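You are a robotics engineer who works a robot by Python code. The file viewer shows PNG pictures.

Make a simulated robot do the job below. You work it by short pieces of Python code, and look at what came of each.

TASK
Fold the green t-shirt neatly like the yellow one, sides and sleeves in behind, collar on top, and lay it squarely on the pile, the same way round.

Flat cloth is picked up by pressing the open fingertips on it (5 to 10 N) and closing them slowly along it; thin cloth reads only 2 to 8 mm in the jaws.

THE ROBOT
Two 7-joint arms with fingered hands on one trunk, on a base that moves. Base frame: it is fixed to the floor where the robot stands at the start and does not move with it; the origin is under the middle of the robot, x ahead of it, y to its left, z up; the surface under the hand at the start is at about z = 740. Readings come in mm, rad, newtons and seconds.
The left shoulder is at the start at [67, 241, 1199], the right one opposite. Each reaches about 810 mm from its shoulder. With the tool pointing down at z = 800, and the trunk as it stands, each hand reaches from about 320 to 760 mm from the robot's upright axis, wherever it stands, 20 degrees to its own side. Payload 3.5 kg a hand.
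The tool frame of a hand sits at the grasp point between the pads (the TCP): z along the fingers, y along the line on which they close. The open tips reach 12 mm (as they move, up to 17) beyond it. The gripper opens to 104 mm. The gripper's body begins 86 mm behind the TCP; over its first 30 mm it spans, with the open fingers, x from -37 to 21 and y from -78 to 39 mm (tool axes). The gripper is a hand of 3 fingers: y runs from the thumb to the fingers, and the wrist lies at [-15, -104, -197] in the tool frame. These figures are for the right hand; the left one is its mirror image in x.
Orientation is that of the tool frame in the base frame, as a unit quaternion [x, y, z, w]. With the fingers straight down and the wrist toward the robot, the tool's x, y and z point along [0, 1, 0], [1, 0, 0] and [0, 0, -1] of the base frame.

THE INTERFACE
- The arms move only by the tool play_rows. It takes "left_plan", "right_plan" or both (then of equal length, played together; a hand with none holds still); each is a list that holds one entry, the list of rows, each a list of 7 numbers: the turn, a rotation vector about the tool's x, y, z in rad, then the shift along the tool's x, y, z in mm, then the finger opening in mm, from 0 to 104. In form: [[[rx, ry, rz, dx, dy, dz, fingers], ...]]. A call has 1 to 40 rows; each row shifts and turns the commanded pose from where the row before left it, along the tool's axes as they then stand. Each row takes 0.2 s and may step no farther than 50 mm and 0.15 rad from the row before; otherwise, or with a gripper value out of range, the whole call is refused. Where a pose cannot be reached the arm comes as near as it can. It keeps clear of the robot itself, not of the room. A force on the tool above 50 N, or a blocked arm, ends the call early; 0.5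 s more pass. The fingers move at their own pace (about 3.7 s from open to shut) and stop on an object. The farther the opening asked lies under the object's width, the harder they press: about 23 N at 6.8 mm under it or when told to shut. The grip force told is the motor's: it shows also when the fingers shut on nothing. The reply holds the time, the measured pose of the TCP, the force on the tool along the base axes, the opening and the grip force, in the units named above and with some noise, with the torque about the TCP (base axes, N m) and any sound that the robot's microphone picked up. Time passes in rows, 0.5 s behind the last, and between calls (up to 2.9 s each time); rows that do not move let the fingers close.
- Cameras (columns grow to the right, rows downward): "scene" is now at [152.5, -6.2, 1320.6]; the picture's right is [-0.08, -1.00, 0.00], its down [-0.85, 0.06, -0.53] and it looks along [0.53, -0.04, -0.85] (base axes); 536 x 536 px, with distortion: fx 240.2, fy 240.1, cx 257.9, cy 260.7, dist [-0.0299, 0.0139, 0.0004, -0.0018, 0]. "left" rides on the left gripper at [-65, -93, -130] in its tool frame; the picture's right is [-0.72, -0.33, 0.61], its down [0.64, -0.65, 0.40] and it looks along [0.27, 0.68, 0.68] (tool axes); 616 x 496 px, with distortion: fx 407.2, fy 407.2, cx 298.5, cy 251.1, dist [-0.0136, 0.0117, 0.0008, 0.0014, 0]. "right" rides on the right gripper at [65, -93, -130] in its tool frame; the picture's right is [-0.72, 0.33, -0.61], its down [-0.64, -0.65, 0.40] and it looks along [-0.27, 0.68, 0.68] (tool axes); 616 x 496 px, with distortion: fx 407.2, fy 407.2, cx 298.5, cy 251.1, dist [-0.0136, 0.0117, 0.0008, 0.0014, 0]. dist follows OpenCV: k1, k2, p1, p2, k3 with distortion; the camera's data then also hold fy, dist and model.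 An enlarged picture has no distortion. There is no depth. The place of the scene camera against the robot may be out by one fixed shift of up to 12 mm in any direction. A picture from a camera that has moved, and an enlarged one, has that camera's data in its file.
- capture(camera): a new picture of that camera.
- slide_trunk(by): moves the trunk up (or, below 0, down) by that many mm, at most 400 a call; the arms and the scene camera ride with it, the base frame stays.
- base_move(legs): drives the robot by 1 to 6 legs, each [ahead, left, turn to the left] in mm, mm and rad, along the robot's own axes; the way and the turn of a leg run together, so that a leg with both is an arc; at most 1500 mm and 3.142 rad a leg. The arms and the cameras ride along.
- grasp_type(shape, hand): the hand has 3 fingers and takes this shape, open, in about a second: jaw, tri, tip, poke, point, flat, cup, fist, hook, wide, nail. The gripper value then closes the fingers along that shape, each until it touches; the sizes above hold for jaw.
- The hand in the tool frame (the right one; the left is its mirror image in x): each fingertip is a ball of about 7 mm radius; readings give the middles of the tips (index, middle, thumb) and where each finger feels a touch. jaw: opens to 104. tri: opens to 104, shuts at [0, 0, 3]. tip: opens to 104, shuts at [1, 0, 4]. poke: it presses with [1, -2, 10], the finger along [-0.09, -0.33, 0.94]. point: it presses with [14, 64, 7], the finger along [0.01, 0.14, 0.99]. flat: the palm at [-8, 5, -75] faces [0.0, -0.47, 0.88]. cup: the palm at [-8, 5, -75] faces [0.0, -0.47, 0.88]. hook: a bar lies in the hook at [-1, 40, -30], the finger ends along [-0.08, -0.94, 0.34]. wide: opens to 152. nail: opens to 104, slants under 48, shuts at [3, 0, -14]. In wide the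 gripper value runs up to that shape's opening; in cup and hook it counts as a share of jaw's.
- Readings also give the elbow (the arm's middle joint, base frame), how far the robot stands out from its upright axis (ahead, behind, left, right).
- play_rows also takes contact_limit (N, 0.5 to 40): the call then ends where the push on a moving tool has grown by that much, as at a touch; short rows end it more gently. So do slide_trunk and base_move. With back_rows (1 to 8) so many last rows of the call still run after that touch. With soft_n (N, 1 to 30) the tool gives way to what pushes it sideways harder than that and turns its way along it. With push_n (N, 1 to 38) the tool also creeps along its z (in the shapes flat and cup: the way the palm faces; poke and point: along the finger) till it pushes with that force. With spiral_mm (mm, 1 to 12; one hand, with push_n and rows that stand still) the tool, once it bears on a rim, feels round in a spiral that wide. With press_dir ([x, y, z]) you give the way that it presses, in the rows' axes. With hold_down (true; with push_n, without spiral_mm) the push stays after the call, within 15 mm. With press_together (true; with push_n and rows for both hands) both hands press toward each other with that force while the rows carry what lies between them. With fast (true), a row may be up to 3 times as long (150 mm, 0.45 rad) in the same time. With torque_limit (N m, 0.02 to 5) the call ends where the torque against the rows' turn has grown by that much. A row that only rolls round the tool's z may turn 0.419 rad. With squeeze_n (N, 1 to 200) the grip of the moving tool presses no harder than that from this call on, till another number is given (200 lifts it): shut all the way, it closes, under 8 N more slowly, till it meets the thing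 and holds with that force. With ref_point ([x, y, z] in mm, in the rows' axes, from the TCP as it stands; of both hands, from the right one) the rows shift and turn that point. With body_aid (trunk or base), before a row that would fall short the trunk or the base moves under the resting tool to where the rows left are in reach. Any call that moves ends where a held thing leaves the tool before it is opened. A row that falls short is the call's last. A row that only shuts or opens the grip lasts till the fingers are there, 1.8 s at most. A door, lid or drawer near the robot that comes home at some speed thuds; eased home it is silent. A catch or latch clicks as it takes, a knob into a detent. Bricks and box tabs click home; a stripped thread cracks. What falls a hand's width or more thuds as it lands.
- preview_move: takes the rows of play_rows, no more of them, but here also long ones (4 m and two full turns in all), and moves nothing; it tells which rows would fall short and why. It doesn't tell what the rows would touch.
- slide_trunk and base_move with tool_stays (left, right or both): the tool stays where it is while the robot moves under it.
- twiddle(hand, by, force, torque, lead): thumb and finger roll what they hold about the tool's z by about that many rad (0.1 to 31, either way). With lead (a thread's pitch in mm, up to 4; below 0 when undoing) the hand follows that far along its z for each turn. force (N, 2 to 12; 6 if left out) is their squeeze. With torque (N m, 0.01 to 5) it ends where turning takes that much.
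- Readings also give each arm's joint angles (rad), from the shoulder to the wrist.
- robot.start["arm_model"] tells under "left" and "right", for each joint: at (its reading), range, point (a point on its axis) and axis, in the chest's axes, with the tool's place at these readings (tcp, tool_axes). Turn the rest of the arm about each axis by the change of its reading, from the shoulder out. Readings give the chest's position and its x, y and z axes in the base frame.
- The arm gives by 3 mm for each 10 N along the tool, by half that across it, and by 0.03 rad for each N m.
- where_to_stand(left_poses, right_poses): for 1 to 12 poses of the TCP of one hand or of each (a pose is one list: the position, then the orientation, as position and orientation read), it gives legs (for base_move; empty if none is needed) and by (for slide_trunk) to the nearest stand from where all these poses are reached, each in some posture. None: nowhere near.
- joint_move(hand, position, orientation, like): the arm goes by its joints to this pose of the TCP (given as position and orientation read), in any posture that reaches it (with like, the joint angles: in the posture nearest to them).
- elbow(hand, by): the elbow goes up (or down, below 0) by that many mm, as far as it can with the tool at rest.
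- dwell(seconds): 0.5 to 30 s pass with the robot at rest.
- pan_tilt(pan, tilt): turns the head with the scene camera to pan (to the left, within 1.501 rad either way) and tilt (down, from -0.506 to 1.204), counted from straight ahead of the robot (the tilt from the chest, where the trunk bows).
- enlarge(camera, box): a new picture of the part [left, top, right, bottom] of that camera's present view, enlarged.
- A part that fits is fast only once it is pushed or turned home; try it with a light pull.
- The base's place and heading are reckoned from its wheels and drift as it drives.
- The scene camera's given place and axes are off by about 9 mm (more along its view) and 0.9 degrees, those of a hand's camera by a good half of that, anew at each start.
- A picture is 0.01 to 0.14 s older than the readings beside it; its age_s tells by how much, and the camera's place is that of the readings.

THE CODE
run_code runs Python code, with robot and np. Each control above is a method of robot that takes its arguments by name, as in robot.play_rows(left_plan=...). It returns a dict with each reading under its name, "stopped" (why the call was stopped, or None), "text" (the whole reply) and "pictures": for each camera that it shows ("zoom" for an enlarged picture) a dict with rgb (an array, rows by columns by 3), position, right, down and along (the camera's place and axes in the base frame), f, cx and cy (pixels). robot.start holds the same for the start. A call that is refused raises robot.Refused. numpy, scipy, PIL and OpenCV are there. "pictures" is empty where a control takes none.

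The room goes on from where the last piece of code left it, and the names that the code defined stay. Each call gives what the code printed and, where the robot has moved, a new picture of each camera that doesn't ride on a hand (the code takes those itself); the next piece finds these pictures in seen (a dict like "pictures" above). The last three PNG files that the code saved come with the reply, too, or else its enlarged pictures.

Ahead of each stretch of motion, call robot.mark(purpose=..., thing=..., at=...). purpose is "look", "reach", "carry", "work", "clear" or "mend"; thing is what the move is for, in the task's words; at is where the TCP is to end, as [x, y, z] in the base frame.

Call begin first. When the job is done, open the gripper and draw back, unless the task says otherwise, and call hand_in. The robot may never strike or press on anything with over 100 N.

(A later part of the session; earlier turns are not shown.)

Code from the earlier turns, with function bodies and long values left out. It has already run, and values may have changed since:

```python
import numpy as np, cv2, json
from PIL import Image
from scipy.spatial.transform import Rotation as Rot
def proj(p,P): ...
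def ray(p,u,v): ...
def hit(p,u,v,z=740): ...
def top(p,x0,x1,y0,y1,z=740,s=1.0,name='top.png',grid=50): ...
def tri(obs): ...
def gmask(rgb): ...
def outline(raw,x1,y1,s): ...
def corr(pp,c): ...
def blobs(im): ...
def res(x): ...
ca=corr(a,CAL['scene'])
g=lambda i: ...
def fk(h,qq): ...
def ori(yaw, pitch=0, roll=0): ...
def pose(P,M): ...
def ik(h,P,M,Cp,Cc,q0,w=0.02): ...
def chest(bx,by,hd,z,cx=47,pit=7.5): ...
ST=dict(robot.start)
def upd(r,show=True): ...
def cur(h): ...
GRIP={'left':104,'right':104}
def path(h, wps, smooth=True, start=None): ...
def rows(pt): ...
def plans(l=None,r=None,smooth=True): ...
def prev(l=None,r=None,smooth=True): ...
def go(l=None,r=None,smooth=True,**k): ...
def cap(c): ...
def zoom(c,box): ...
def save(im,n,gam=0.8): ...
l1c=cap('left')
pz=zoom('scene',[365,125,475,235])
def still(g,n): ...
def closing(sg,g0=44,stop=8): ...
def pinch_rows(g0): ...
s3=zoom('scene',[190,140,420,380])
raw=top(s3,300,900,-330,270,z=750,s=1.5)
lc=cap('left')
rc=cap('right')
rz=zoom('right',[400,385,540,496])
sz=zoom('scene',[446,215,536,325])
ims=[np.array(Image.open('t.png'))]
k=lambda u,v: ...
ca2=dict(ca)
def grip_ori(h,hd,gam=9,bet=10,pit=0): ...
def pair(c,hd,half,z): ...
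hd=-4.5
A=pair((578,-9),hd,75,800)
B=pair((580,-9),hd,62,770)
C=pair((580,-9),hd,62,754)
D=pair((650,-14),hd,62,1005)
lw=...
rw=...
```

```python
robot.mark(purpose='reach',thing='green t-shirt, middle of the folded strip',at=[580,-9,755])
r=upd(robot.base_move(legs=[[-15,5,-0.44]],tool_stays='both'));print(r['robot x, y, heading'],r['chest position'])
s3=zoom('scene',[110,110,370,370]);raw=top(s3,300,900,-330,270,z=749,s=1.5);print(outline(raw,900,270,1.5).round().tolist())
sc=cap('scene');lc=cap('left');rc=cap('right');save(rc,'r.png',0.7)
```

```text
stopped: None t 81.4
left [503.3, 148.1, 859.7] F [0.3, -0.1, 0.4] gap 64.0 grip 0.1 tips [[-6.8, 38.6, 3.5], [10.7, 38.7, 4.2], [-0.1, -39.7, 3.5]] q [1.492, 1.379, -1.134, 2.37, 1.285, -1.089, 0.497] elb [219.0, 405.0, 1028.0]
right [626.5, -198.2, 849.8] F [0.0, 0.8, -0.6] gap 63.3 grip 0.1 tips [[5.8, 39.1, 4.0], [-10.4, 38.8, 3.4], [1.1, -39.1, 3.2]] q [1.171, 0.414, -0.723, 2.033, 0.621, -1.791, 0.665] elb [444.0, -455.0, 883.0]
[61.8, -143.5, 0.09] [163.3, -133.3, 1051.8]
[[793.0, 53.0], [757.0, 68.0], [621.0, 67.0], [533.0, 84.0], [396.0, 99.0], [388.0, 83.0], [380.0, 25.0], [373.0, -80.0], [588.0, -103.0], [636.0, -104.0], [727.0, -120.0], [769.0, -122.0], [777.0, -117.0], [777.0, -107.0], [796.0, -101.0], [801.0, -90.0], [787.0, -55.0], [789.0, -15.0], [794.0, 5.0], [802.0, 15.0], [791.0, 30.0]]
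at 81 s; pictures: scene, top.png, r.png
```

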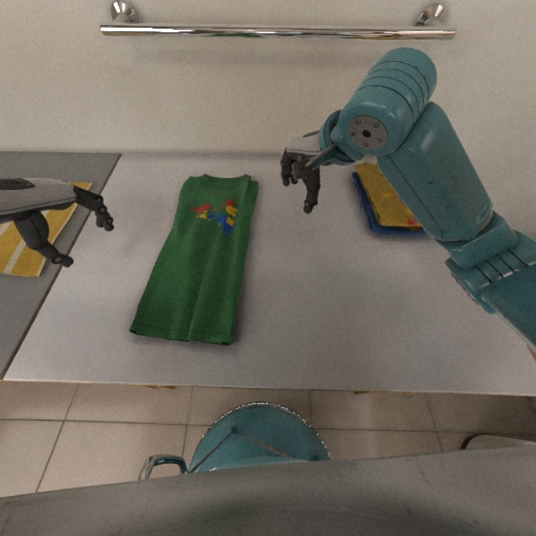

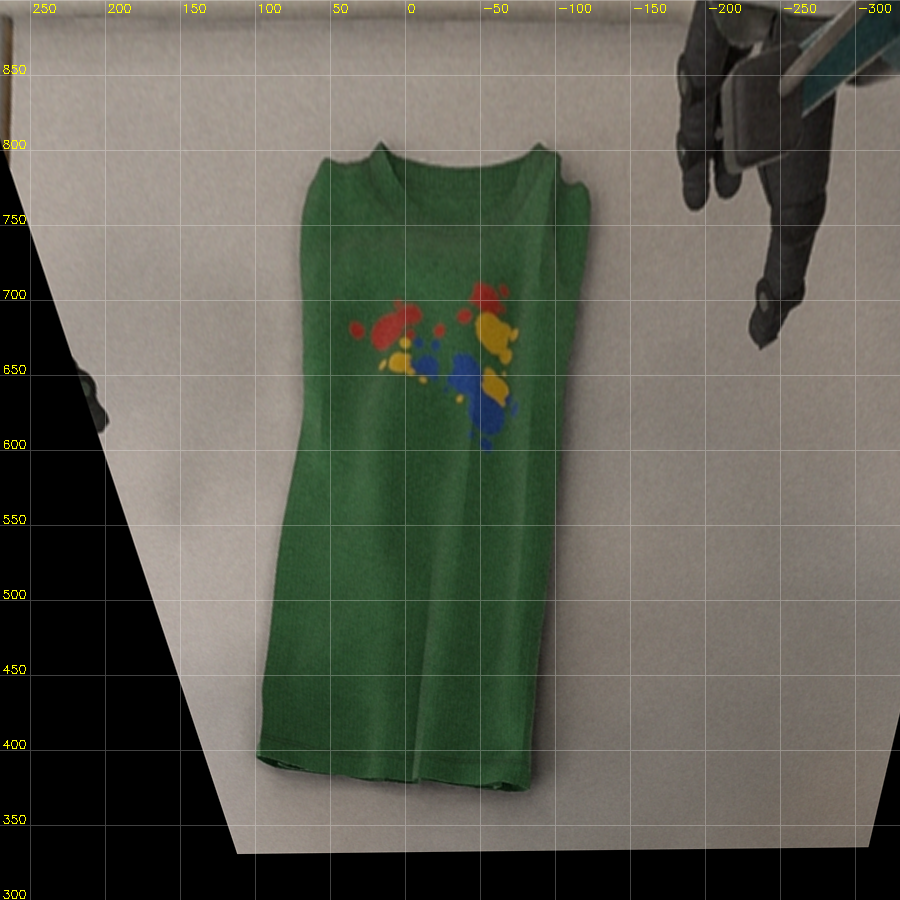

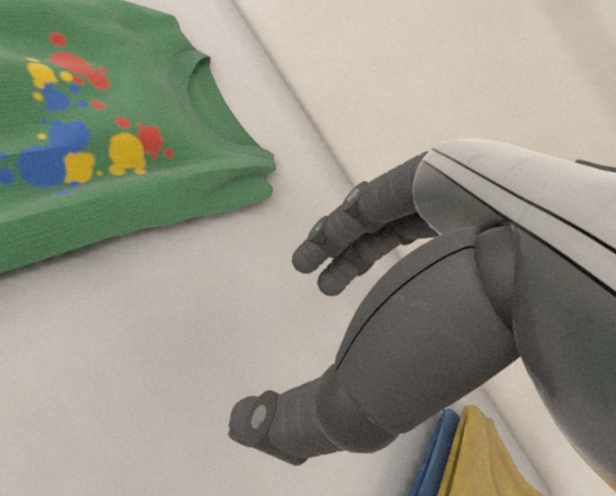

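```python
hd=-5
A=pair((578,-14),hd,72,800);B=pair((582,-14),hd,60,766);C=pair((582,-14),hd,60,754);D=pair((660,-20),hd,60,1010)
lw=[(A[0],grip_ori('left',hd),64,6),(B[0],grip_ori('left',hd),64,4),(C[0],grip_ori('left',hd),64,3),(D[0],grip_ori('left',hd,pit=25),64,12)]
rw=[(A[1],grip_ori('right',hd),64,6),(B[1],grip_ori('right',hd),64,4),(C[1],grip_ori('right',hd),64,3),(D[1],grip_ori('right',hd,pit=25),64,12)]
prev(lw,rw)
for h,w in(('left',lw),('right',rw)):
    P,M=np.array(w[2][0]),w[2][1];print(h,[(P+M@np.array(t)).round(1).tolist() for t in ST[h+'_fingertips']],'cam',(P+M@np.array([70*(1 if h=='right' else -1),-107,-144])).round())
pzz=zoom('scene',[345,150,445,250]);top(pzz,560,880,-620,-320,z=785,s=2,name='t.png')
```

```text
left_plan 25 max step 41.6 0.045
right_plan 25 max step 41.6 0.059
every row is in reach
left fingertips at the last pose, as now bent (base frame): [[699.0, 24.0, 1024.0], [704.0, 40.0, 1023.0], [632.0, 48.0, 990.0]]
right fingertips at the last pose, as now bent (base frame): [[690.0, -70.0, 1024.0], [693.0, -87.0, 1023.0], [620.0, -82.0, 990.0]]
left [[623.0, 29.4, 752.8], [627.3, 46.0, 749.1], [548.6, 54.6, 749.5]] cam [469.  29. 905.]
right [[615.4, -64.7, 752.1], [616.3, -80.8, 749.9], [537.7, -74.8, 750.0]] cam [463. -37. 905.]
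at 81 s; pictures: scene, t.png
```

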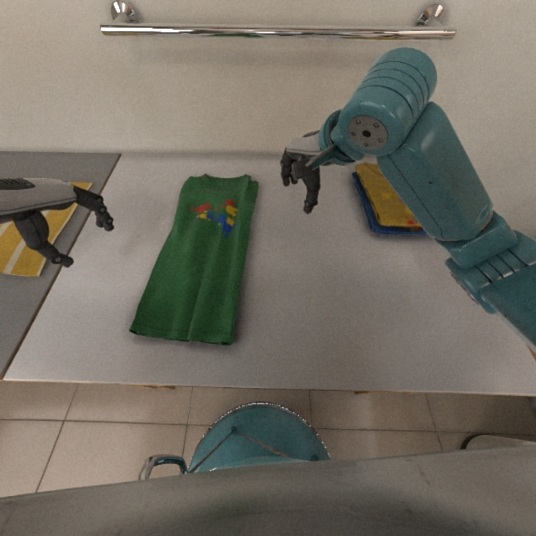

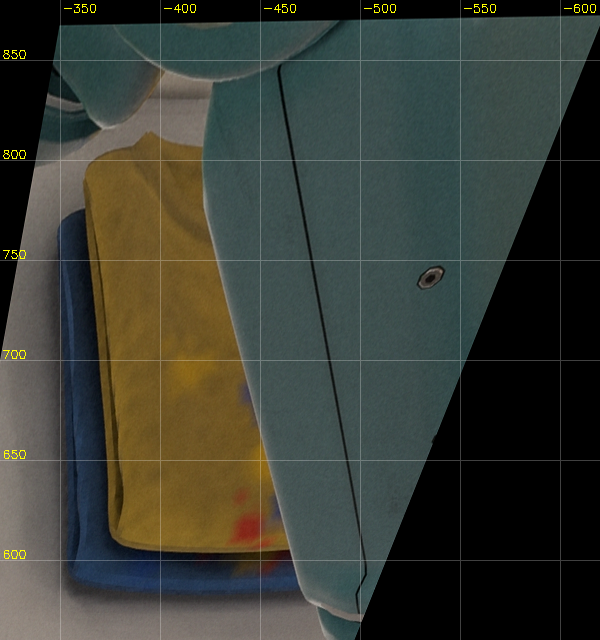

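```python
def GO(h,hd,pit=0): return grip_ori(h,hd,gam=10,bet=12,pit=pit)
robot.mark(purpose='reach',thing='green t-shirt, middle of the folded strip',at=[582,-14,755])
lw=[(A[0],GO('left',hd),64,6),(B[0],GO('left',hd),64,4)]
rw=[(A[1],GO('right',hd),64,6),(B[1],GO('right',hd),64,4)]
go(lw,rw)
r=upd(robot.play_rows(left_plan=still(64,9),right_plan=still(64,9),push_n=9))
save(cap('right'),'r0.png',0.7);save(cap('left'),'l0.png',0.7)
```

```text
stopped: None t 83.8
left [587.2, 45.9, 766.1] F [0.2, -0.3, 0.7] gap 64.0 grip 0.0 tips [[-6.8, 38.6, 3.5], [10.7, 38.7, 4.2], [-0.1, -39.7, 3.5]] q [1.297, 0.923, -1.227, 2.075, 0.853, -1.011, 0.902] elb [320.0, 347.0, 946.0]
right [576.5, -74.2, 766.4] F [-0.5, 1.1, 0.2] gap 63.4 grip 0.1 tips [[5.8, 39.1, 4.0], [-10.4, 38.8, 3.4], [1.1, -39.1, 3.2]] q [1.047, 0.204, -1.066, 1.979, 0.236, -1.681, 1.25] elb [422.0, -389.0, 838.0]
stopped: None t 86.0
left [587.3, 43.0, 755.6] F [1.0, 1.7, 9.7] gap 63.8 grip 0.0 tips [[-6.8, 38.6, 3.5], [10.7, 38.7, 4.2], [0.5, -39.9, 2.7]] q [1.274, 0.908, -1.236, 2.058, 0.824, -0.997, 0.906] elb [320.0, 343.0, 941.0]
right [576.8, -71.2, 755.3] F [0.3, 0.6, 8.4] gap 63.3 grip 0.2 tips [[5.8, 39.1, 4.0], [-10.4, 38.8, 3.4], [1.1, -39.1, 3.2]] q [1.028, 0.202, -1.08, 1.953, 0.211, -1.646, 1.251] elb [418.0, -389.0, 834.0]
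at 86 s; pictures: scene, r0.png, l0.png
```

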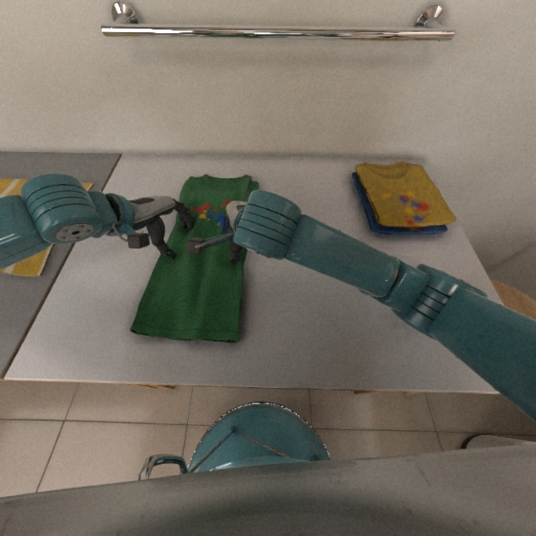

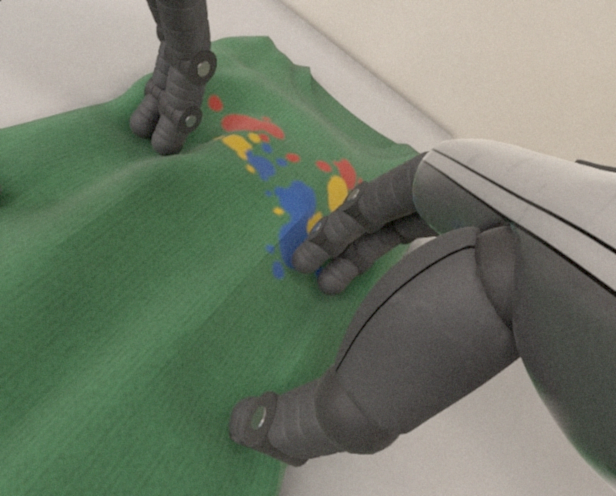

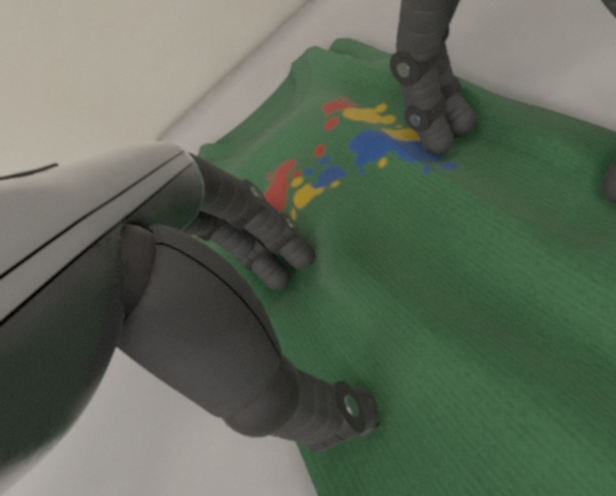

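```python
pile1=zoom('scene',[345,145,465,255]);top(pile1,560,880,-620,-320,z=785,s=2.5,name='t.png')
robot.mark(purpose='work',thing='green t-shirt, pinch the middle fold',at=[582,-14,754])
r=upd(robot.play_rows(left_plan=pinch_rows(64),right_plan=pinch_rows(64),push_n=9,squeeze_n=14));GRIP.update(left=0,right=0)
save(cap('right'),'r.png',0.7);save(cap('left'),'l.png',0.7)
```

```text
stopped: None t 91.5
left [588.2, 41.6, 753.8] F [1.6, -0.9, 8.4] gap 16.9 grip 13.8 tips [[-6.7, 12.0, 3.3], [9.9, 16.5, 2.5], [-0.5, -6.6, 0.2]] q [1.265, 0.908, -1.234, 2.056, 0.812, -0.984, 0.908] elb [320.0, 343.0, 939.0]
right [577.3, -69.8, 753.2] F [1.4, 0.5, 9.9] gap 16.5 grip 14.3 tips [[6.1, 11.1, 3.1], [-11.4, 15.1, 0.9], [2.0, -8.3, 1.3]] q [1.025, 0.201, -1.086, 1.95, 0.201, -1.637, 1.255] elb [417.0, -388.0, 833.0]
at 92 s; pictures: scene, t.png, r.png, l.png
```

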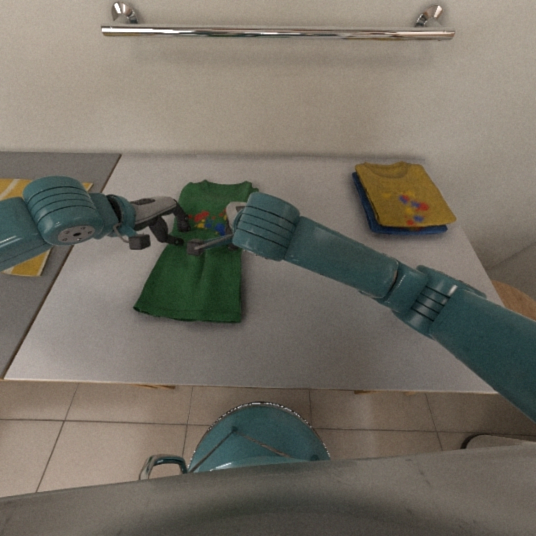

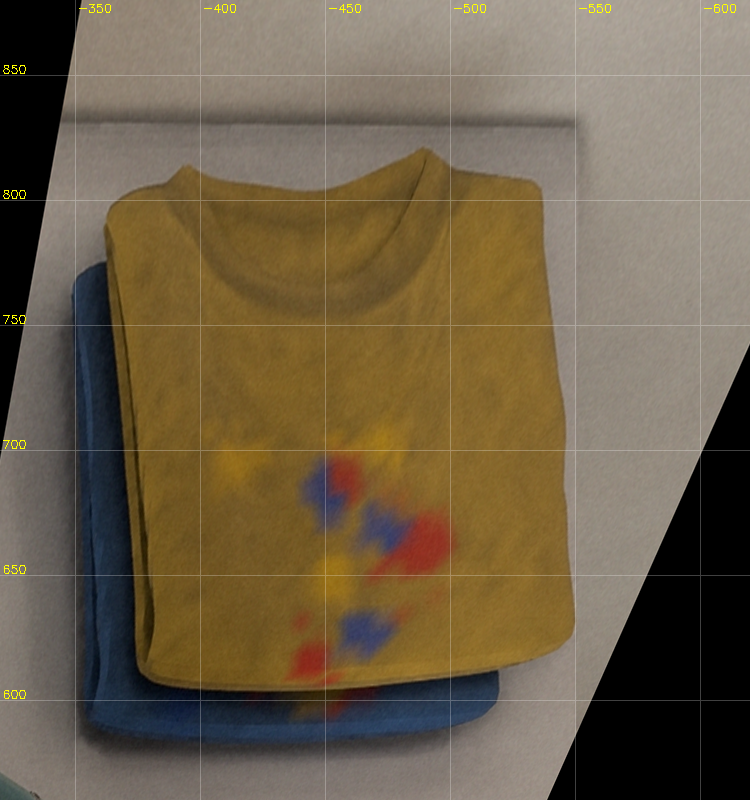

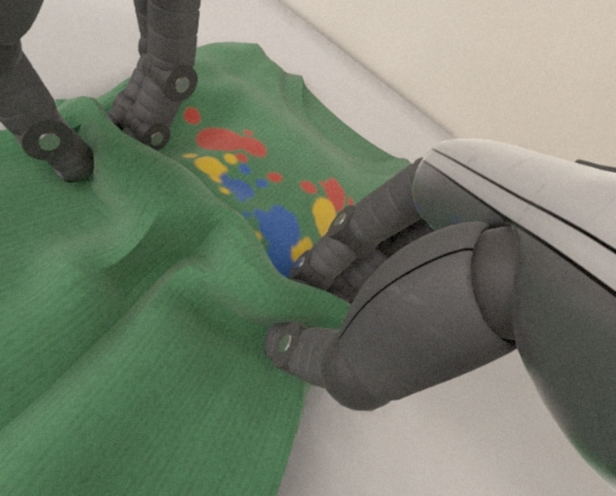

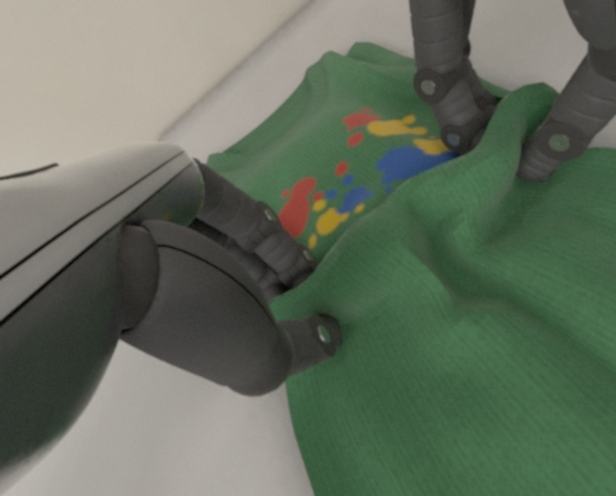

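```python
robot.mark(purpose='carry',thing='green t-shirt, lift it folded in half',at=[670,-45,1005])
A=pair((586,-14),hd,58.5,782);B=pair((630,-18),hd,61,880);D=pair((670,-30),-3,61,1010)
lw=[(A[0],GO('left',hd),0,4),(B[0],GO('left',hd,8),0,7),(D[0],GO('left',-3,22),0,9)]
rw=[(A[1],GO('right',hd),0,4),(B[1],GO('right',hd,8),0,7),(D[1],GO('right',-3,22),0,9)]
prev(lw,rw);go(lw,rw)
save(cap('right'),'r.png',0.7);save(cap('left'),'l.png',0.7);save(zoom('scene',[110,20,330,270]),'s.png',0.6)
```

```text
left_plan 20 max step 17.5 0.027
right_plan 20 max step 17.4 0.027
every row is in reach
left fingertips at the last pose, as now bent (base frame): [[686.0, 23.0, 1006.0], [694.0, 37.0, 1006.0], [669.0, 32.0, 1001.0]]
right fingertips at the last pose, as now bent (base frame): [[679.0, -84.0, 1006.0], [685.0, -100.0, 1007.0], [663.0, -90.0, 1000.0]]
stopped: None t 96.0
left [675.8, 31.9, 1003.2] F [0.7, -1.1, 0.0] gap 15.8 grip 13.7 tips [[-6.7, 12.0, 3.3], [10.0, 13.8, 1.9], [-0.8, -6.4, 0.3]] q [1.672, 0.778, -1.009, 1.972, 0.946, -1.182, 0.85] elb [375.0, 321.0, 1018.0]
right [669.2, -91.1, 1004.0] F [-1.5, 1.1, 0.1] gap 11.5 grip 14.0 tips [[4.3, 11.0, 4.6], [-10.6, 12.8, 3.0], [1.3, -6.6, 1.0]] q [1.581, 0.206, -0.939, 1.909, 0.412, -1.745, 1.101] elb [498.0, -385.0, 981.0]
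at 96 s; pictures: scene, r.png, l.png, s.png
```

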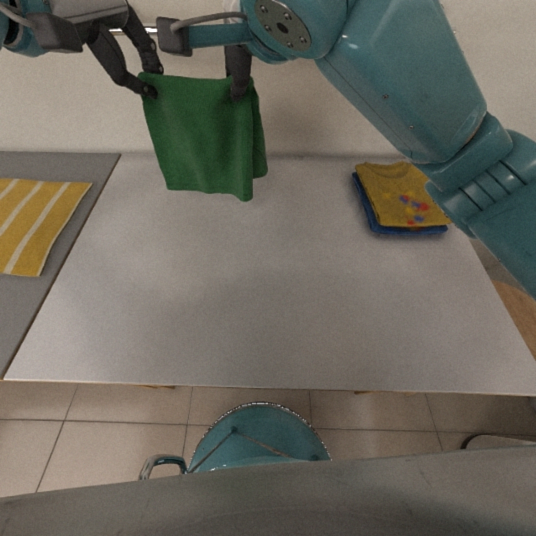

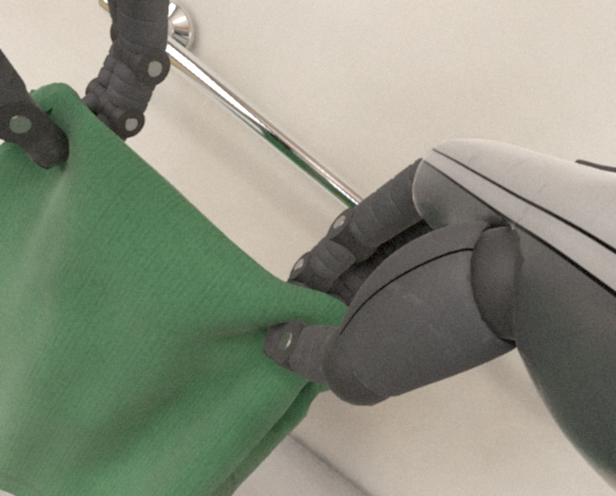

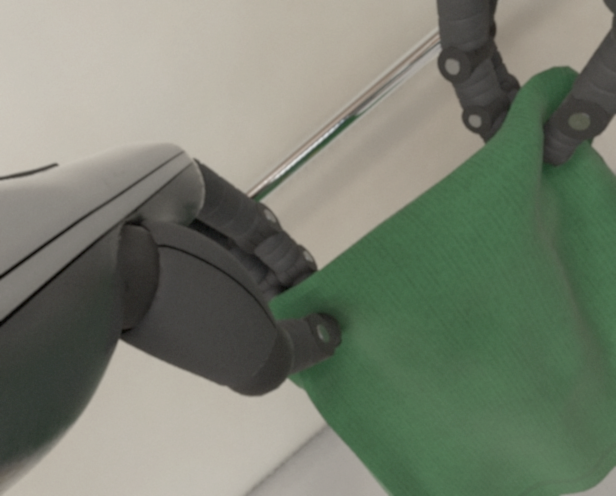

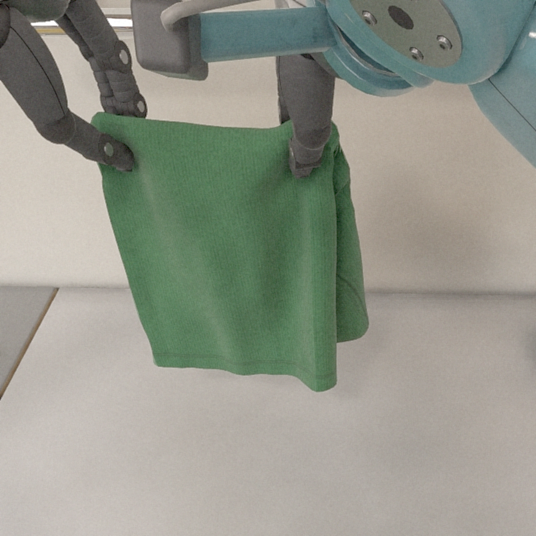

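```python
sh=zoom('scene',[110,20,330,270]);sc=cap('scene');rc=cap('right');lc=cap('left')
for nm,uv in dict(hemL=(158,366),hemM=(245,375),hemR=(322,391),shR=(366,332),shR2=(340,342)).items():
    print(nm,[hit(sh,*uv,z=zz).round().tolist() for zz in (850,835,820,805)])
print('hemR',tri([(sh,322,391),(lc,640,470)]))
# pile height from three stands
pp=lambda y_,x_: proj(pile1,[x_,y_,785])
for nm,(x_,y_),uv in [('tipL',(814,-394.5),(190,126)),('tipR',(821,-490.5),(472,101)),('shR',(807,-535),(622,124))]:
    print(nm,tri([(pile1,*pp(y_,x_)),(ca,uv[0]/1.5,uv[1]/1.5)]))
print('tipL',tri([(pile1,*pp(-394.5,814)),(rz,*k(438,170)),(sz,448,31)]))
print('red',tri([(pile1,*pp(-444,616)),(pz,338,325)]))
print('rail ends',hit(sc,455,35,z=1024).round(),hit(sc,101,30,z=1024).round())
st2=(60,-385,1,1052,105,16.4);cp,cc=chest(*st2)
for h,i in(('left',0),('right',1)):
    qq=np.array(ST[h+'_joint angles'])
    for c_,z_,pt in [((700,-400),1005,25),((795,-449),965,50),((720,-454),880,50),((635,-460),805,45),((590,-463),815,40)]:
        qq,e1,e2,pts,mg=ik(h,pair(c_,4,61,z_)[i],GO(h,4,pt),cp,cc,qq);print(h,qq.round(2),round(e1),round(e2),round(mg,2),pts[3].round(),pts[5].round())
```

```text
hemL [[633.0, 47.0, 850.0], [649.0, 55.0, 835.0], [666.0, 63.0, 820.0], [682.0, 71.0, 805.0]]
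hemM [[623.0, -32.0, 850.0], [639.0, -28.0, 835.0], [655.0, -24.0, 820.0], [670.0, -19.0, 805.0]]
hemR [[605.0, -101.0, 850.0], [620.0, -100.0, 835.0], [635.0, -99.0, 820.0], [650.0, -98.0, 805.0]]
shR [[682.0, -140.0, 850.0], [700.0, -140.0, 835.0], [719.0, -141.0, 820.0], [737.0, -142.0, 805.0]]
shR2 [[667.0, -115.0, 850.0], [685.0, -115.0, 835.0], [703.0, -115.0, 820.0], [721.0, -114.0, 805.0]]
hemR (array([684.1, -78.8, 753.6]), [array([-14.2,  10.8]), array([ -0.5, -30.9])])
tipL (array([ 788.5, -382.1,  804.4]), [array([ 1.7, -1.3]), array([-1.9,  1.4])])
tipR (array([ 789.6, -470.8,  808.3]), [array([ 3.9, -1.2]), array([-4.3,  1.3])])
shR (array([ 779.9, -516.5,  805.2]), [array([ 5.5, -0.4]), array([-6. ,  0.5])])
tipL (array([ 839.8, -405.6,  768. ]), [array([-2.2, -2.5]), array([-10.6,  -3.2]), array([8.8, 2.3])])
red (array([ 615.5, -445.1,  783.8]), [array([1.3, 2.5]), array([-1.4, -2.4])])
rail ends [ 828. -457. 1024.] [ 830.  147. 1024.]
left [ 1.97  0.52 -1.42  1.93  0.7  -1.3   1.37] 0 0 0.58 [ 451.  -11. 1083.] [ 522. -278. 1131.]
left [ 1.54  0.29 -1.29  1.62 -0.15 -1.06  1.32] 0 0 0.69 [464. -79. 962.] [ 579. -329. 1008.]
left [ 1.14  0.29 -1.18  1.84 -0.46 -1.13  1.23] 0 0 0.67 [410. -78. 860.] [ 504. -334.  923.]
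left [ 0.79  0.26 -1.13  2.   -0.67 -1.16  1.14] 0 0 0.51 [333. -86. 791.] [ 424. -340.  866.]
left [ 0.61  0.17 -1.03  2.16 -0.64 -1.24  0.91] 0 0 0.35 [ 290. -112.  766.] [ 385. -343.  893.]
right [ 1.59  0.6  -0.94  1.96  0.7  -1.32  0.92] 0 0 0.55 [ 448. -771.  993.] [ 540. -546. 1131.]
right [ 1.26  0.65 -0.87  1.77  0.15 -0.67  0.9 ] 0 0 0.74 [ 410. -785.  919.] [ 598. -597. 1008.]
right [ 0.9   0.74 -0.8   2.02 -0.18 -0.67  1.07] 0 0 0.49 [ 343. -809.  864.] [ 523. -602.  923.]
right [ 0.56  0.81 -0.75  2.21 -0.39 -0.7   1.17] 0 0 0.3 [ 271. -828.  839.] [ 442. -608.  866.]
right [ 0.46  0.86 -0.67  2.4  -0.24 -0.83  1.06] 0 0 0.11 [ 250. -839.  843.] [ 403. -611.  893.]
at 100 s; pictures: 172_zoom.png
```

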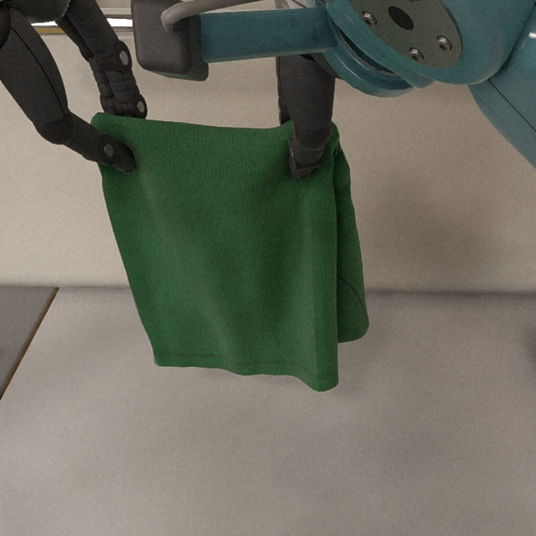

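```python
robot.mark(purpose='carry',thing='green t-shirt, to the pile',at=[690,-360,1070])
upd(robot.slide_trunk(by=70),False)
r=upd(robot.base_move(legs=[[-26,-268,0.0]]));print(r['robot x, y, heading'],r['chest position'])
sc=cap('scene');top(sc,560,880,-620,-320,z=785,s=2.5,name='t.png')
save(cap('right'),'r.png',0.7);save(cap('left'),'l.png',0.7)
```

```text
stopped: None t 103.3
left [670.3, -232.0, 1073.4] F [0.7, -1.5, 0.1] gap 15.8 grip 13.3 tips [[-6.7, 12.0, 3.3], [10.0, 13.8, 1.9], [-0.8, -6.4, 0.3]] q [1.386, 0.581, -0.702, 1.848, 0.841, -1.332, 0.616] elb [365.0, 12.0, 1038.0]
right [663.9, -355.4, 1073.5] F [-0.4, 0.9, 0.5] gap 11.5 grip 14.2 tips [[4.3, 11.0, 4.6], [-10.6, 12.8, 3.0], [1.3, -6.6, 1.0]] q [1.295, -0.005, -0.658, 1.805, 0.14, -1.742, 0.752] elb [446.0, -595.0, 998.0]
[55.1, -407.6, 0.088] [130.3, -401.3, 1121.7]
at 104 s; pictures: scene, t.png, r.png, l.png
```

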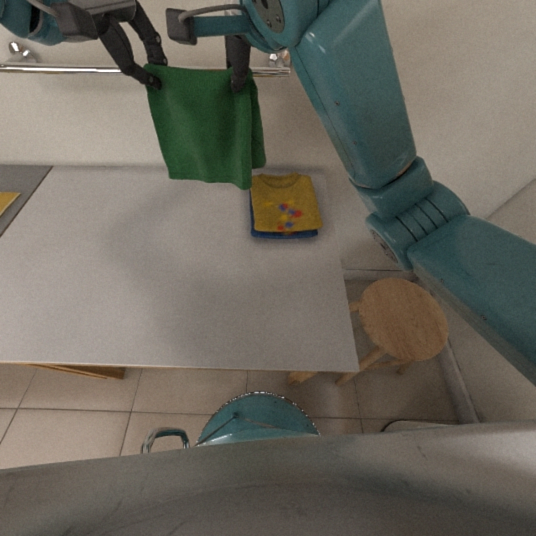

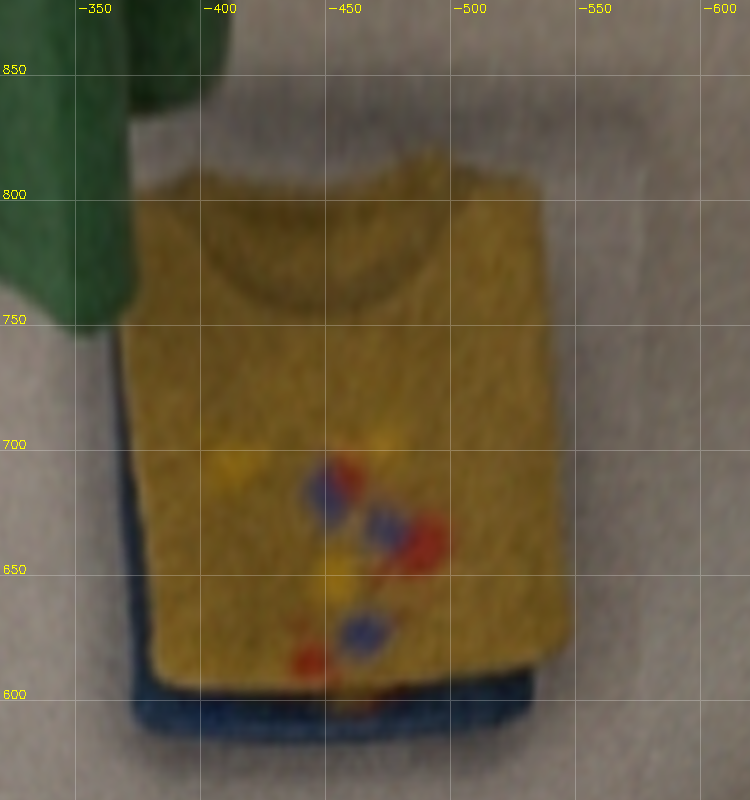

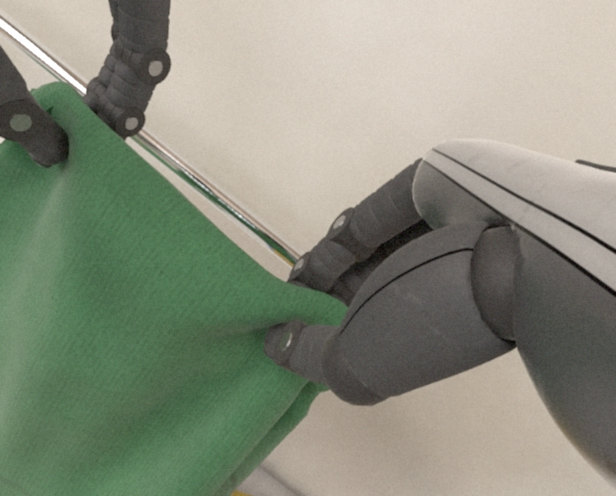

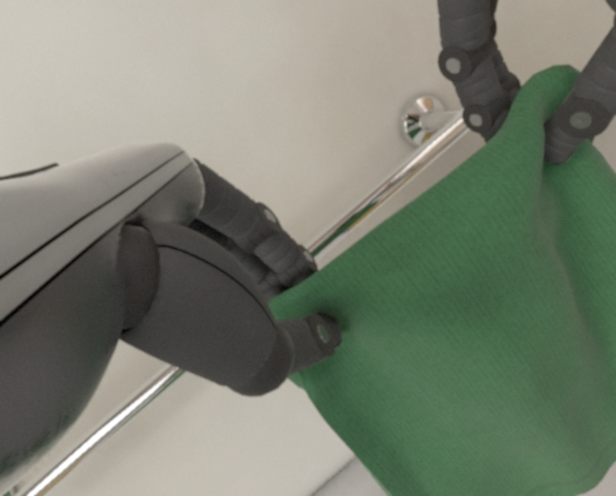

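```python
P0=np.array([675.8,31.9,1003.2]);M0=GO('left',-3,22);J=[]
for a_,b_ in(((141,107),(130,123)),((124,58),(155,68))):
    X,e_=tri([(sh,*a_),(rc,*b_)]);J.append(M0.T@(X-P0));print(X,e_,J[-1].round(1))
hd=3.5
WP=[((715,-395),1025,34,8),((765,-445),990,46,6),((796,-449),972,50,5)]
def both(WP,half=61.5,g=0,hd=3.5):
    return ([(pair(c,hd,half,z)[0],GO('left',hd,pt),g,n) for c,z,pt,n in WP],[(pair(c,hd,half,z)[1],GO('right',hd,pt),g,n) for c,z,pt,n in WP])
lw,rw=both(WP)
for P,M,_ in path('left',lw)[1][-8:]:
    pts=[np.array([t]) for t in ([0,14,3],)]
    ch=np.array([[0,14,3],[0,J[0][1],J[0][2]],[0,J[1][1],J[1][2]],[0,32,-90],[0,0,-150]])
    seg=np.vstack([np.linspace(ch[i],ch[i+1],10) for i in range(4)]);seg=np.vstack([seg+[x_,0,0] for x_ in(-8,14)])
    W=P+seg@M.T;print(P.round(),round(np.hypot(W[:,0]-828,W[:,2]-1024).min()-10-9,1))
WP2=[((803,-449),957,50,3),((745,-453),922,48,5),((695,-456),872,44,5),((655,-459),825,40,5),((631,-461),806,38,4)]
l2_,r2_=both(WP+WP2);prev(l2_,r2_)
```

```text
[ 678.7   11.9 1025.6] [array([-0.7, -1. ]), array([-0.2,  1.5])] [-21.   15.9 -14.7]
[ 677.7   13.  1050.2] [array([-0.1, -1. ]), array([-0.9,  0.8])] [-23.3  24.7 -37.7]
[ 745. -374. 1000.] 51.2
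[ 754. -380.  995.] 44.6
[ 761. -384.  990.] 39.5
[ 768. -385.  986.] 35.6
[ 775. -386.  982.] 32.7
[ 781. -387.  978.] 30.5
[ 787. -387.  975.] 28.5
[ 792. -388.  972.] 25.8
left_plan 41 max step 17.0 0.035
right_plan 41 max step 17.2 0.035
Traceback (most recent call last):
  File "code43", line 16, in <module>
    l2_,r2_=both(WP+WP2);prev(l2_,r2_)
                         ~~~~^^^^^^^^^
  File "code9", line 37, in prev
    print(robot.preview_move(**kw)['text'])
          ~~~~~~~~~~~~~~~~~~^^^^^^
Refused: the rows must be a list of 1 to 40 entries
at 104 s; pictures: none, as the robot has not moved
```

```python
robot.mark(purpose='carry',thing='green t-shirt, onto the pile',at=[631,-461,806])
prev(lw,rw);go(lw,rw)
sh=zoom('scene',[220,90,350,250]);save(cv2.resize(sh['rgb'],None,fx=1.5,fy=1.5,interpolation=cv2.INTER_CUBIC),'s.png',0.6)
rc=cap('right');lc=cap('left');save(rc,'r.png',0.7);save(lc,'l.png',0.7)
```

```text
left_plan 19 max step 16.5 0.035
right_plan 19 max step 17.2 0.035
every row is in reach
left fingertips at the last pose, as now bent (base frame): [[800.0, -395.0, 979.0], [804.0, -380.0, 981.0], [788.0, -388.0, 967.0]]
right fingertips at the last pose, as now bent (base frame): [[808.0, -502.0, 978.0], [813.0, -517.0, 980.0], [796.0, -510.0, 966.0]]
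stopped: None t 109.4
left [792.2, -386.7, 972.1] F [0.9, -2.2, 0.7] gap 15.8 grip 14.5 tips [[-5.5, 13.0, 3.1], [10.3, 14.0, 1.7], [-0.8, -6.4, 0.3]] q [1.171, 0.087, -0.974, 1.325, -0.346, -0.707, 1.089] elb [385.0, -135.0, 959.0]
right [800.0, -509.9, 971.6] F [-1.3, 1.4, 1.2] gap 10.8 grip 13.5 tips [[4.3, 11.0, 4.6], [-12.3, 13.1, 3.0], [1.3, -6.6, 1.0]] q [0.904, 0.456, -0.55, 1.621, 0.106, -0.546, 0.579] elb [378.0, -741.0, 921.0]
at 110 s; pictures: scene, s.png, r.png, l.png
```

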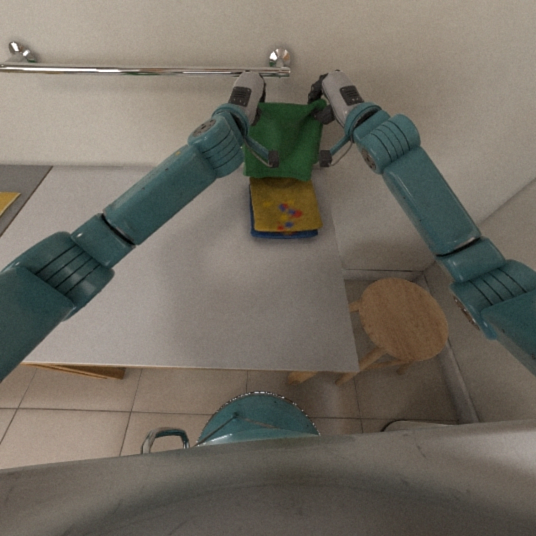

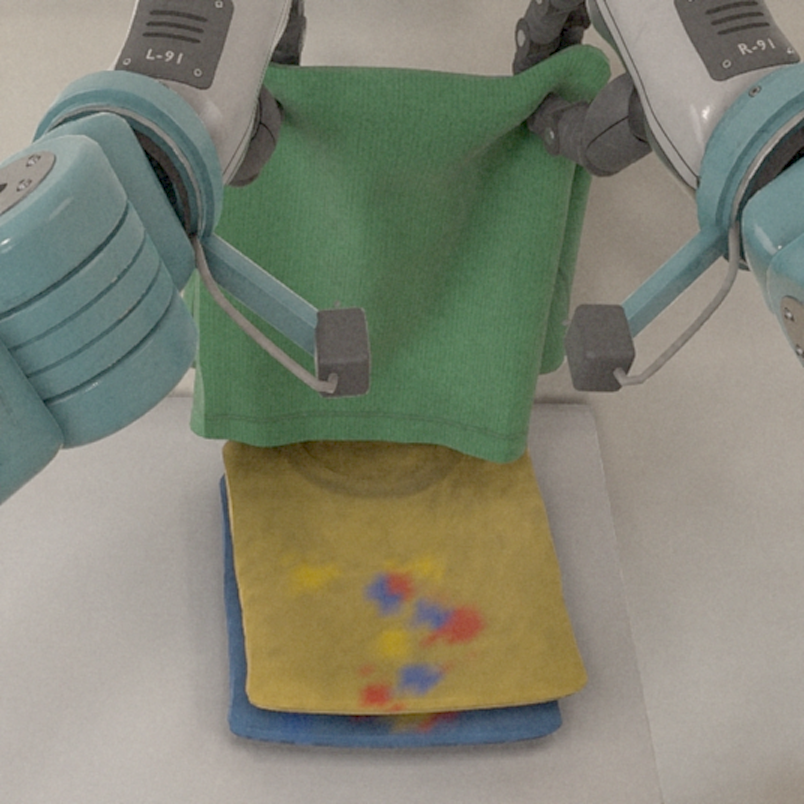

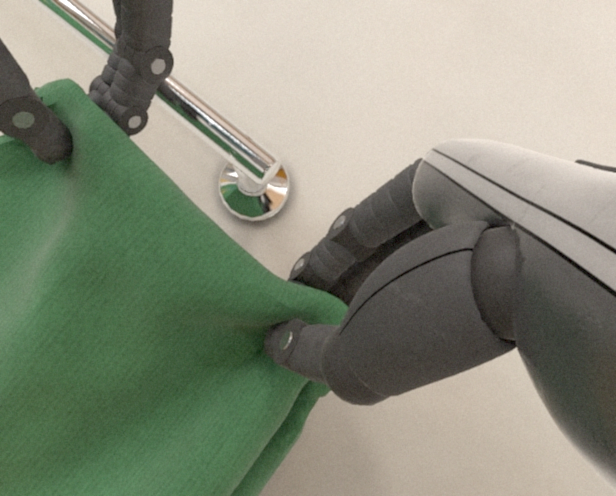

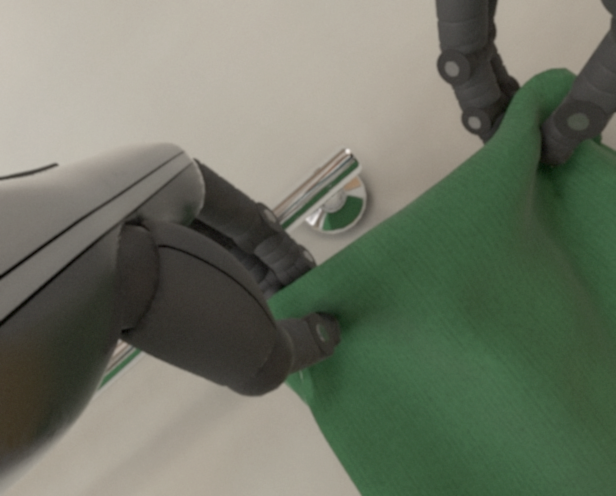

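```python
for nm,uv in dict(hemL=(193,434),hemM=(340,441),hemR=(512,462),shR=(563,368),yL=(224,445),yR=(528,450)).items():
    print(nm,[hit(sh,uv[0]/1.5,uv[1]/1.5,z=zz).round().tolist() for zz in (810,800,790,785)])
WP2=[((806,-451),958,50,3),((752,-455),922,48,5),((698,-458),872,44,5),((657,-461),827,40,5),((634,-463),810,38,4)]
l2_,r2_=both(WP2);prev(l2_,r2_)
```

```text
hemL [[772.0, -350.0, 810.0], [784.0, -349.0, 800.0], [796.0, -347.0, 790.0], [802.0, -347.0, 785.0]]
hemM [[768.0, -429.0, 810.0], [780.0, -430.0, 800.0], [792.0, -431.0, 790.0], [798.0, -431.0, 785.0]]
hemR [[753.0, -520.0, 810.0], [765.0, -523.0, 800.0], [776.0, -526.0, 790.0], [782.0, -528.0, 785.0]]
shR [[831.0, -556.0, 810.0], [845.0, -560.0, 800.0], [859.0, -564.0, 790.0], [865.0, -566.0, 785.0]]
yL [[763.0, -367.0, 810.0], [775.0, -366.0, 800.0], [787.0, -365.0, 790.0], [793.0, -365.0, 785.0]]
yR [[762.0, -530.0, 810.0], [774.0, -533.0, 800.0], [786.0, -536.0, 790.0], [792.0, -538.0, 785.0]]
left_plan 22 max step 16.3 0.014
right_plan 22 max step 16.3 0.014
every row is in reach
left fingertips at the last pose, as now bent (base frame): [[641.0, -411.0, 816.0], [645.0, -395.0, 817.0], [626.0, -403.0, 806.0]]
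right fingertips at the last pose, as now bent (base frame): [[647.0, -516.0, 814.0], [653.0, -532.0, 815.0], [633.0, -524.0, 805.0]]
at 110 s; pictures: scene
```

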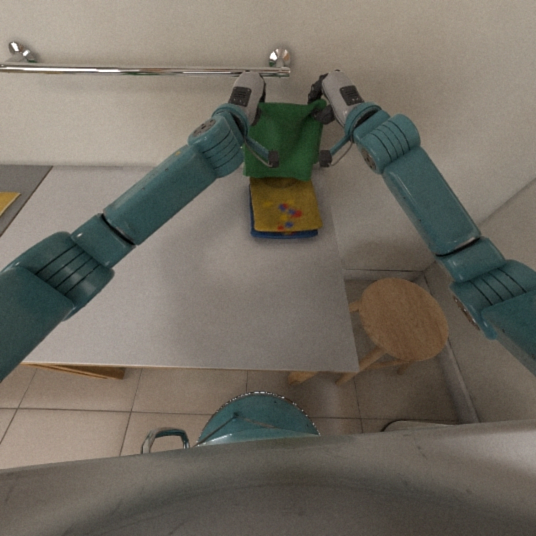

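```python
WP2=[((808,-452),958,50,3),((752,-455),924,48,5),((698,-458),874,44,5),((660,-461),830,41,5),((642,-462),815,40,3)]
l2_,r2_=both(WP2);go(l2_,r2_)
sh=zoom('scene',[220,130,350,260]);save(cv2.resize(sh['rgb'],None,fx=1.5,fy=1.5,interpolation=cv2.INTER_CUBIC),'s.png',0.6)
rc=cap('right');lc=cap('left');save(np.hstack([lc['rgb'],rc['rgb']]),'r.png',0.7)
top(sh,560,880,-620,-320,z=808,s=2.5,name='t.png');
```

```text
stopped: None t 114.5
left [638.3, -401.4, 814.8] F [1.5, -1.1, 0.8] gap 15.8 grip 13.7 tips [[-5.5, 13.0, 3.1], [10.3, 14.0, 1.7], [-0.8, -6.4, 0.3]] q [0.705, 0.204, -1.072, 1.716, -0.602, -0.895, 1.192] elb [280.0, -110.0, 861.0]
right [645.9, -523.3, 815.6] F [-1.2, 1.1, 1.5] gap 10.7 grip 14.4 tips [[4.3, 11.0, 4.6], [-11.0, 12.6, 2.8], [1.3, -6.6, 1.0]] q [0.281, 0.497, -0.429, 1.998, -0.15, -0.559, 0.691] elb [229.0, -768.0, 850.0]
at 115 s; pictures: scene, s.png, r.png, t.png
```

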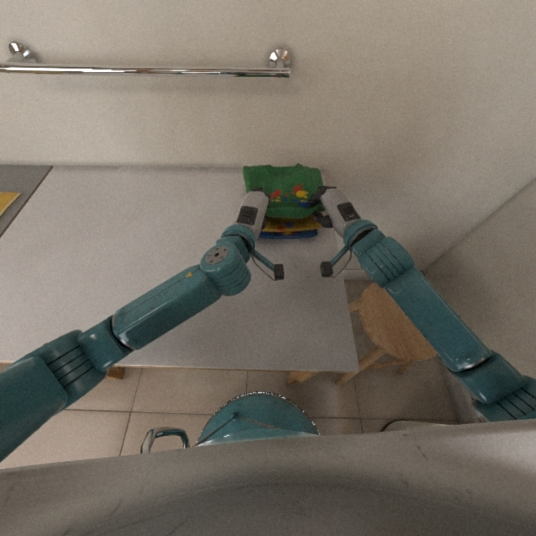

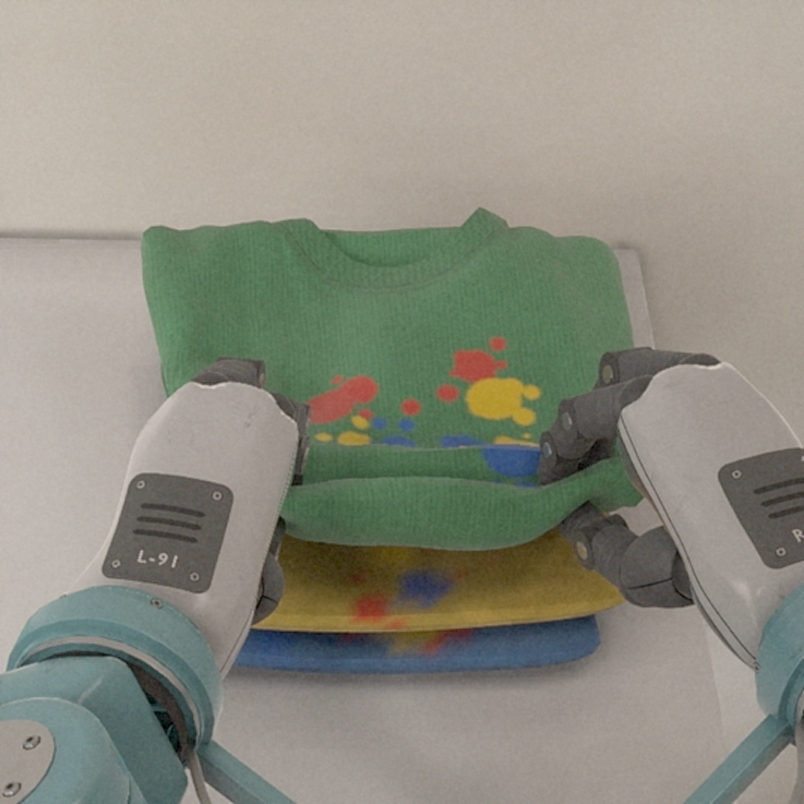

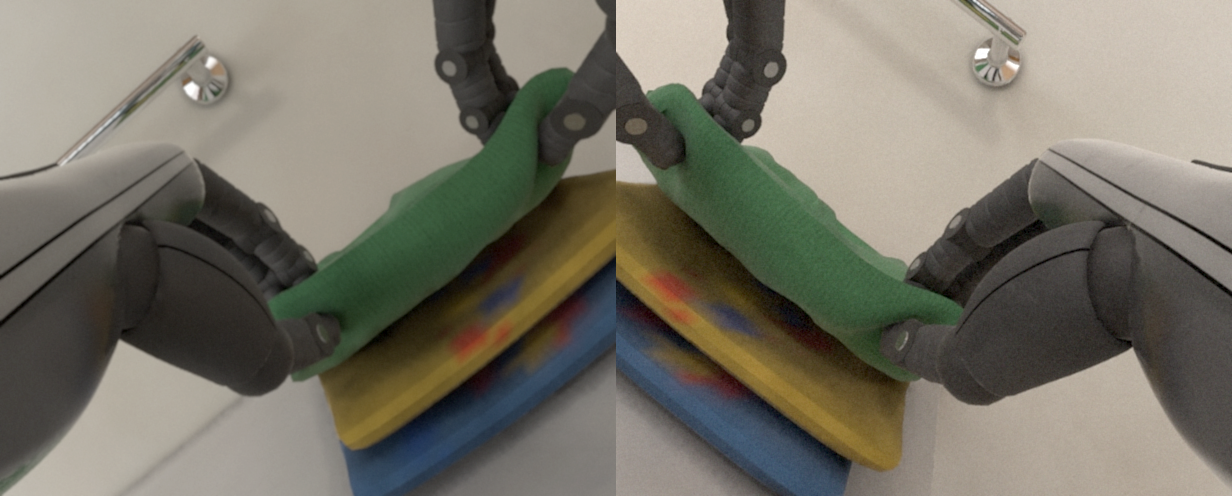

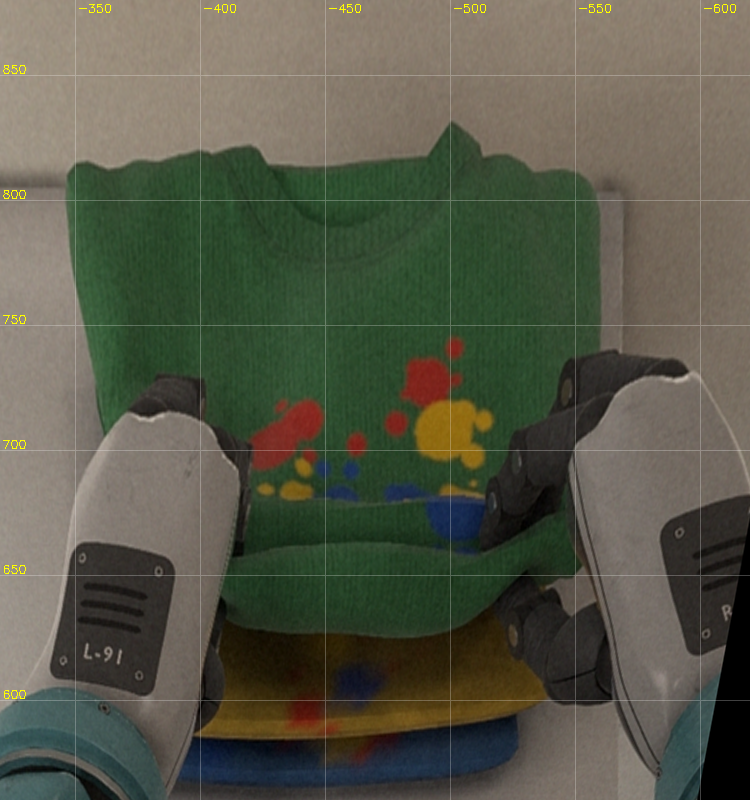

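```python
l2_,r2_=both([((623,-462.5),809,44,5)]);go(l2_,r2_)
sh=zoom('scene',[220,130,350,260]);save(cv2.resize(sh['rgb'],None,fx=1.5,fy=1.5,interpolation=cv2.INTER_CUBIC),'s.png',0.6)
rc=cap('right');lc=cap('left');save(np.hstack([lc['rgb'],rc['rgb']]),'r.png',0.7)
top(sh,560,880,-620,-320,z=808,s=2.5,name='t.png');
```

```text
stopped: None t 119.7
left [619.2, -401.0, 809.3] F [1.3, -1.4, 0.6] gap 15.8 grip 14.3 tips [[-5.5, 13.0, 3.1], [10.3, 14.0, 1.7], [-0.8, -6.4, 0.3]] q [0.648, 0.23, -1.103, 1.752, -0.749, -0.887, 1.262] elb [264.0, -104.0, 852.0]
right [626.7, -524.0, 808.8] F [-1.4, 1.2, 1.1] gap 10.7 grip 13.8 tips [[4.3, 11.0, 4.6], [-11.0, 12.6, 2.8], [1.3, -6.6, 1.0]] q [0.162, 0.449, -0.377, 2.021, -0.276, -0.442, 0.689] elb [196.0, -759.0, 840.0]
at 120 s; pictures: scene, s.png, r.png, t.png
```

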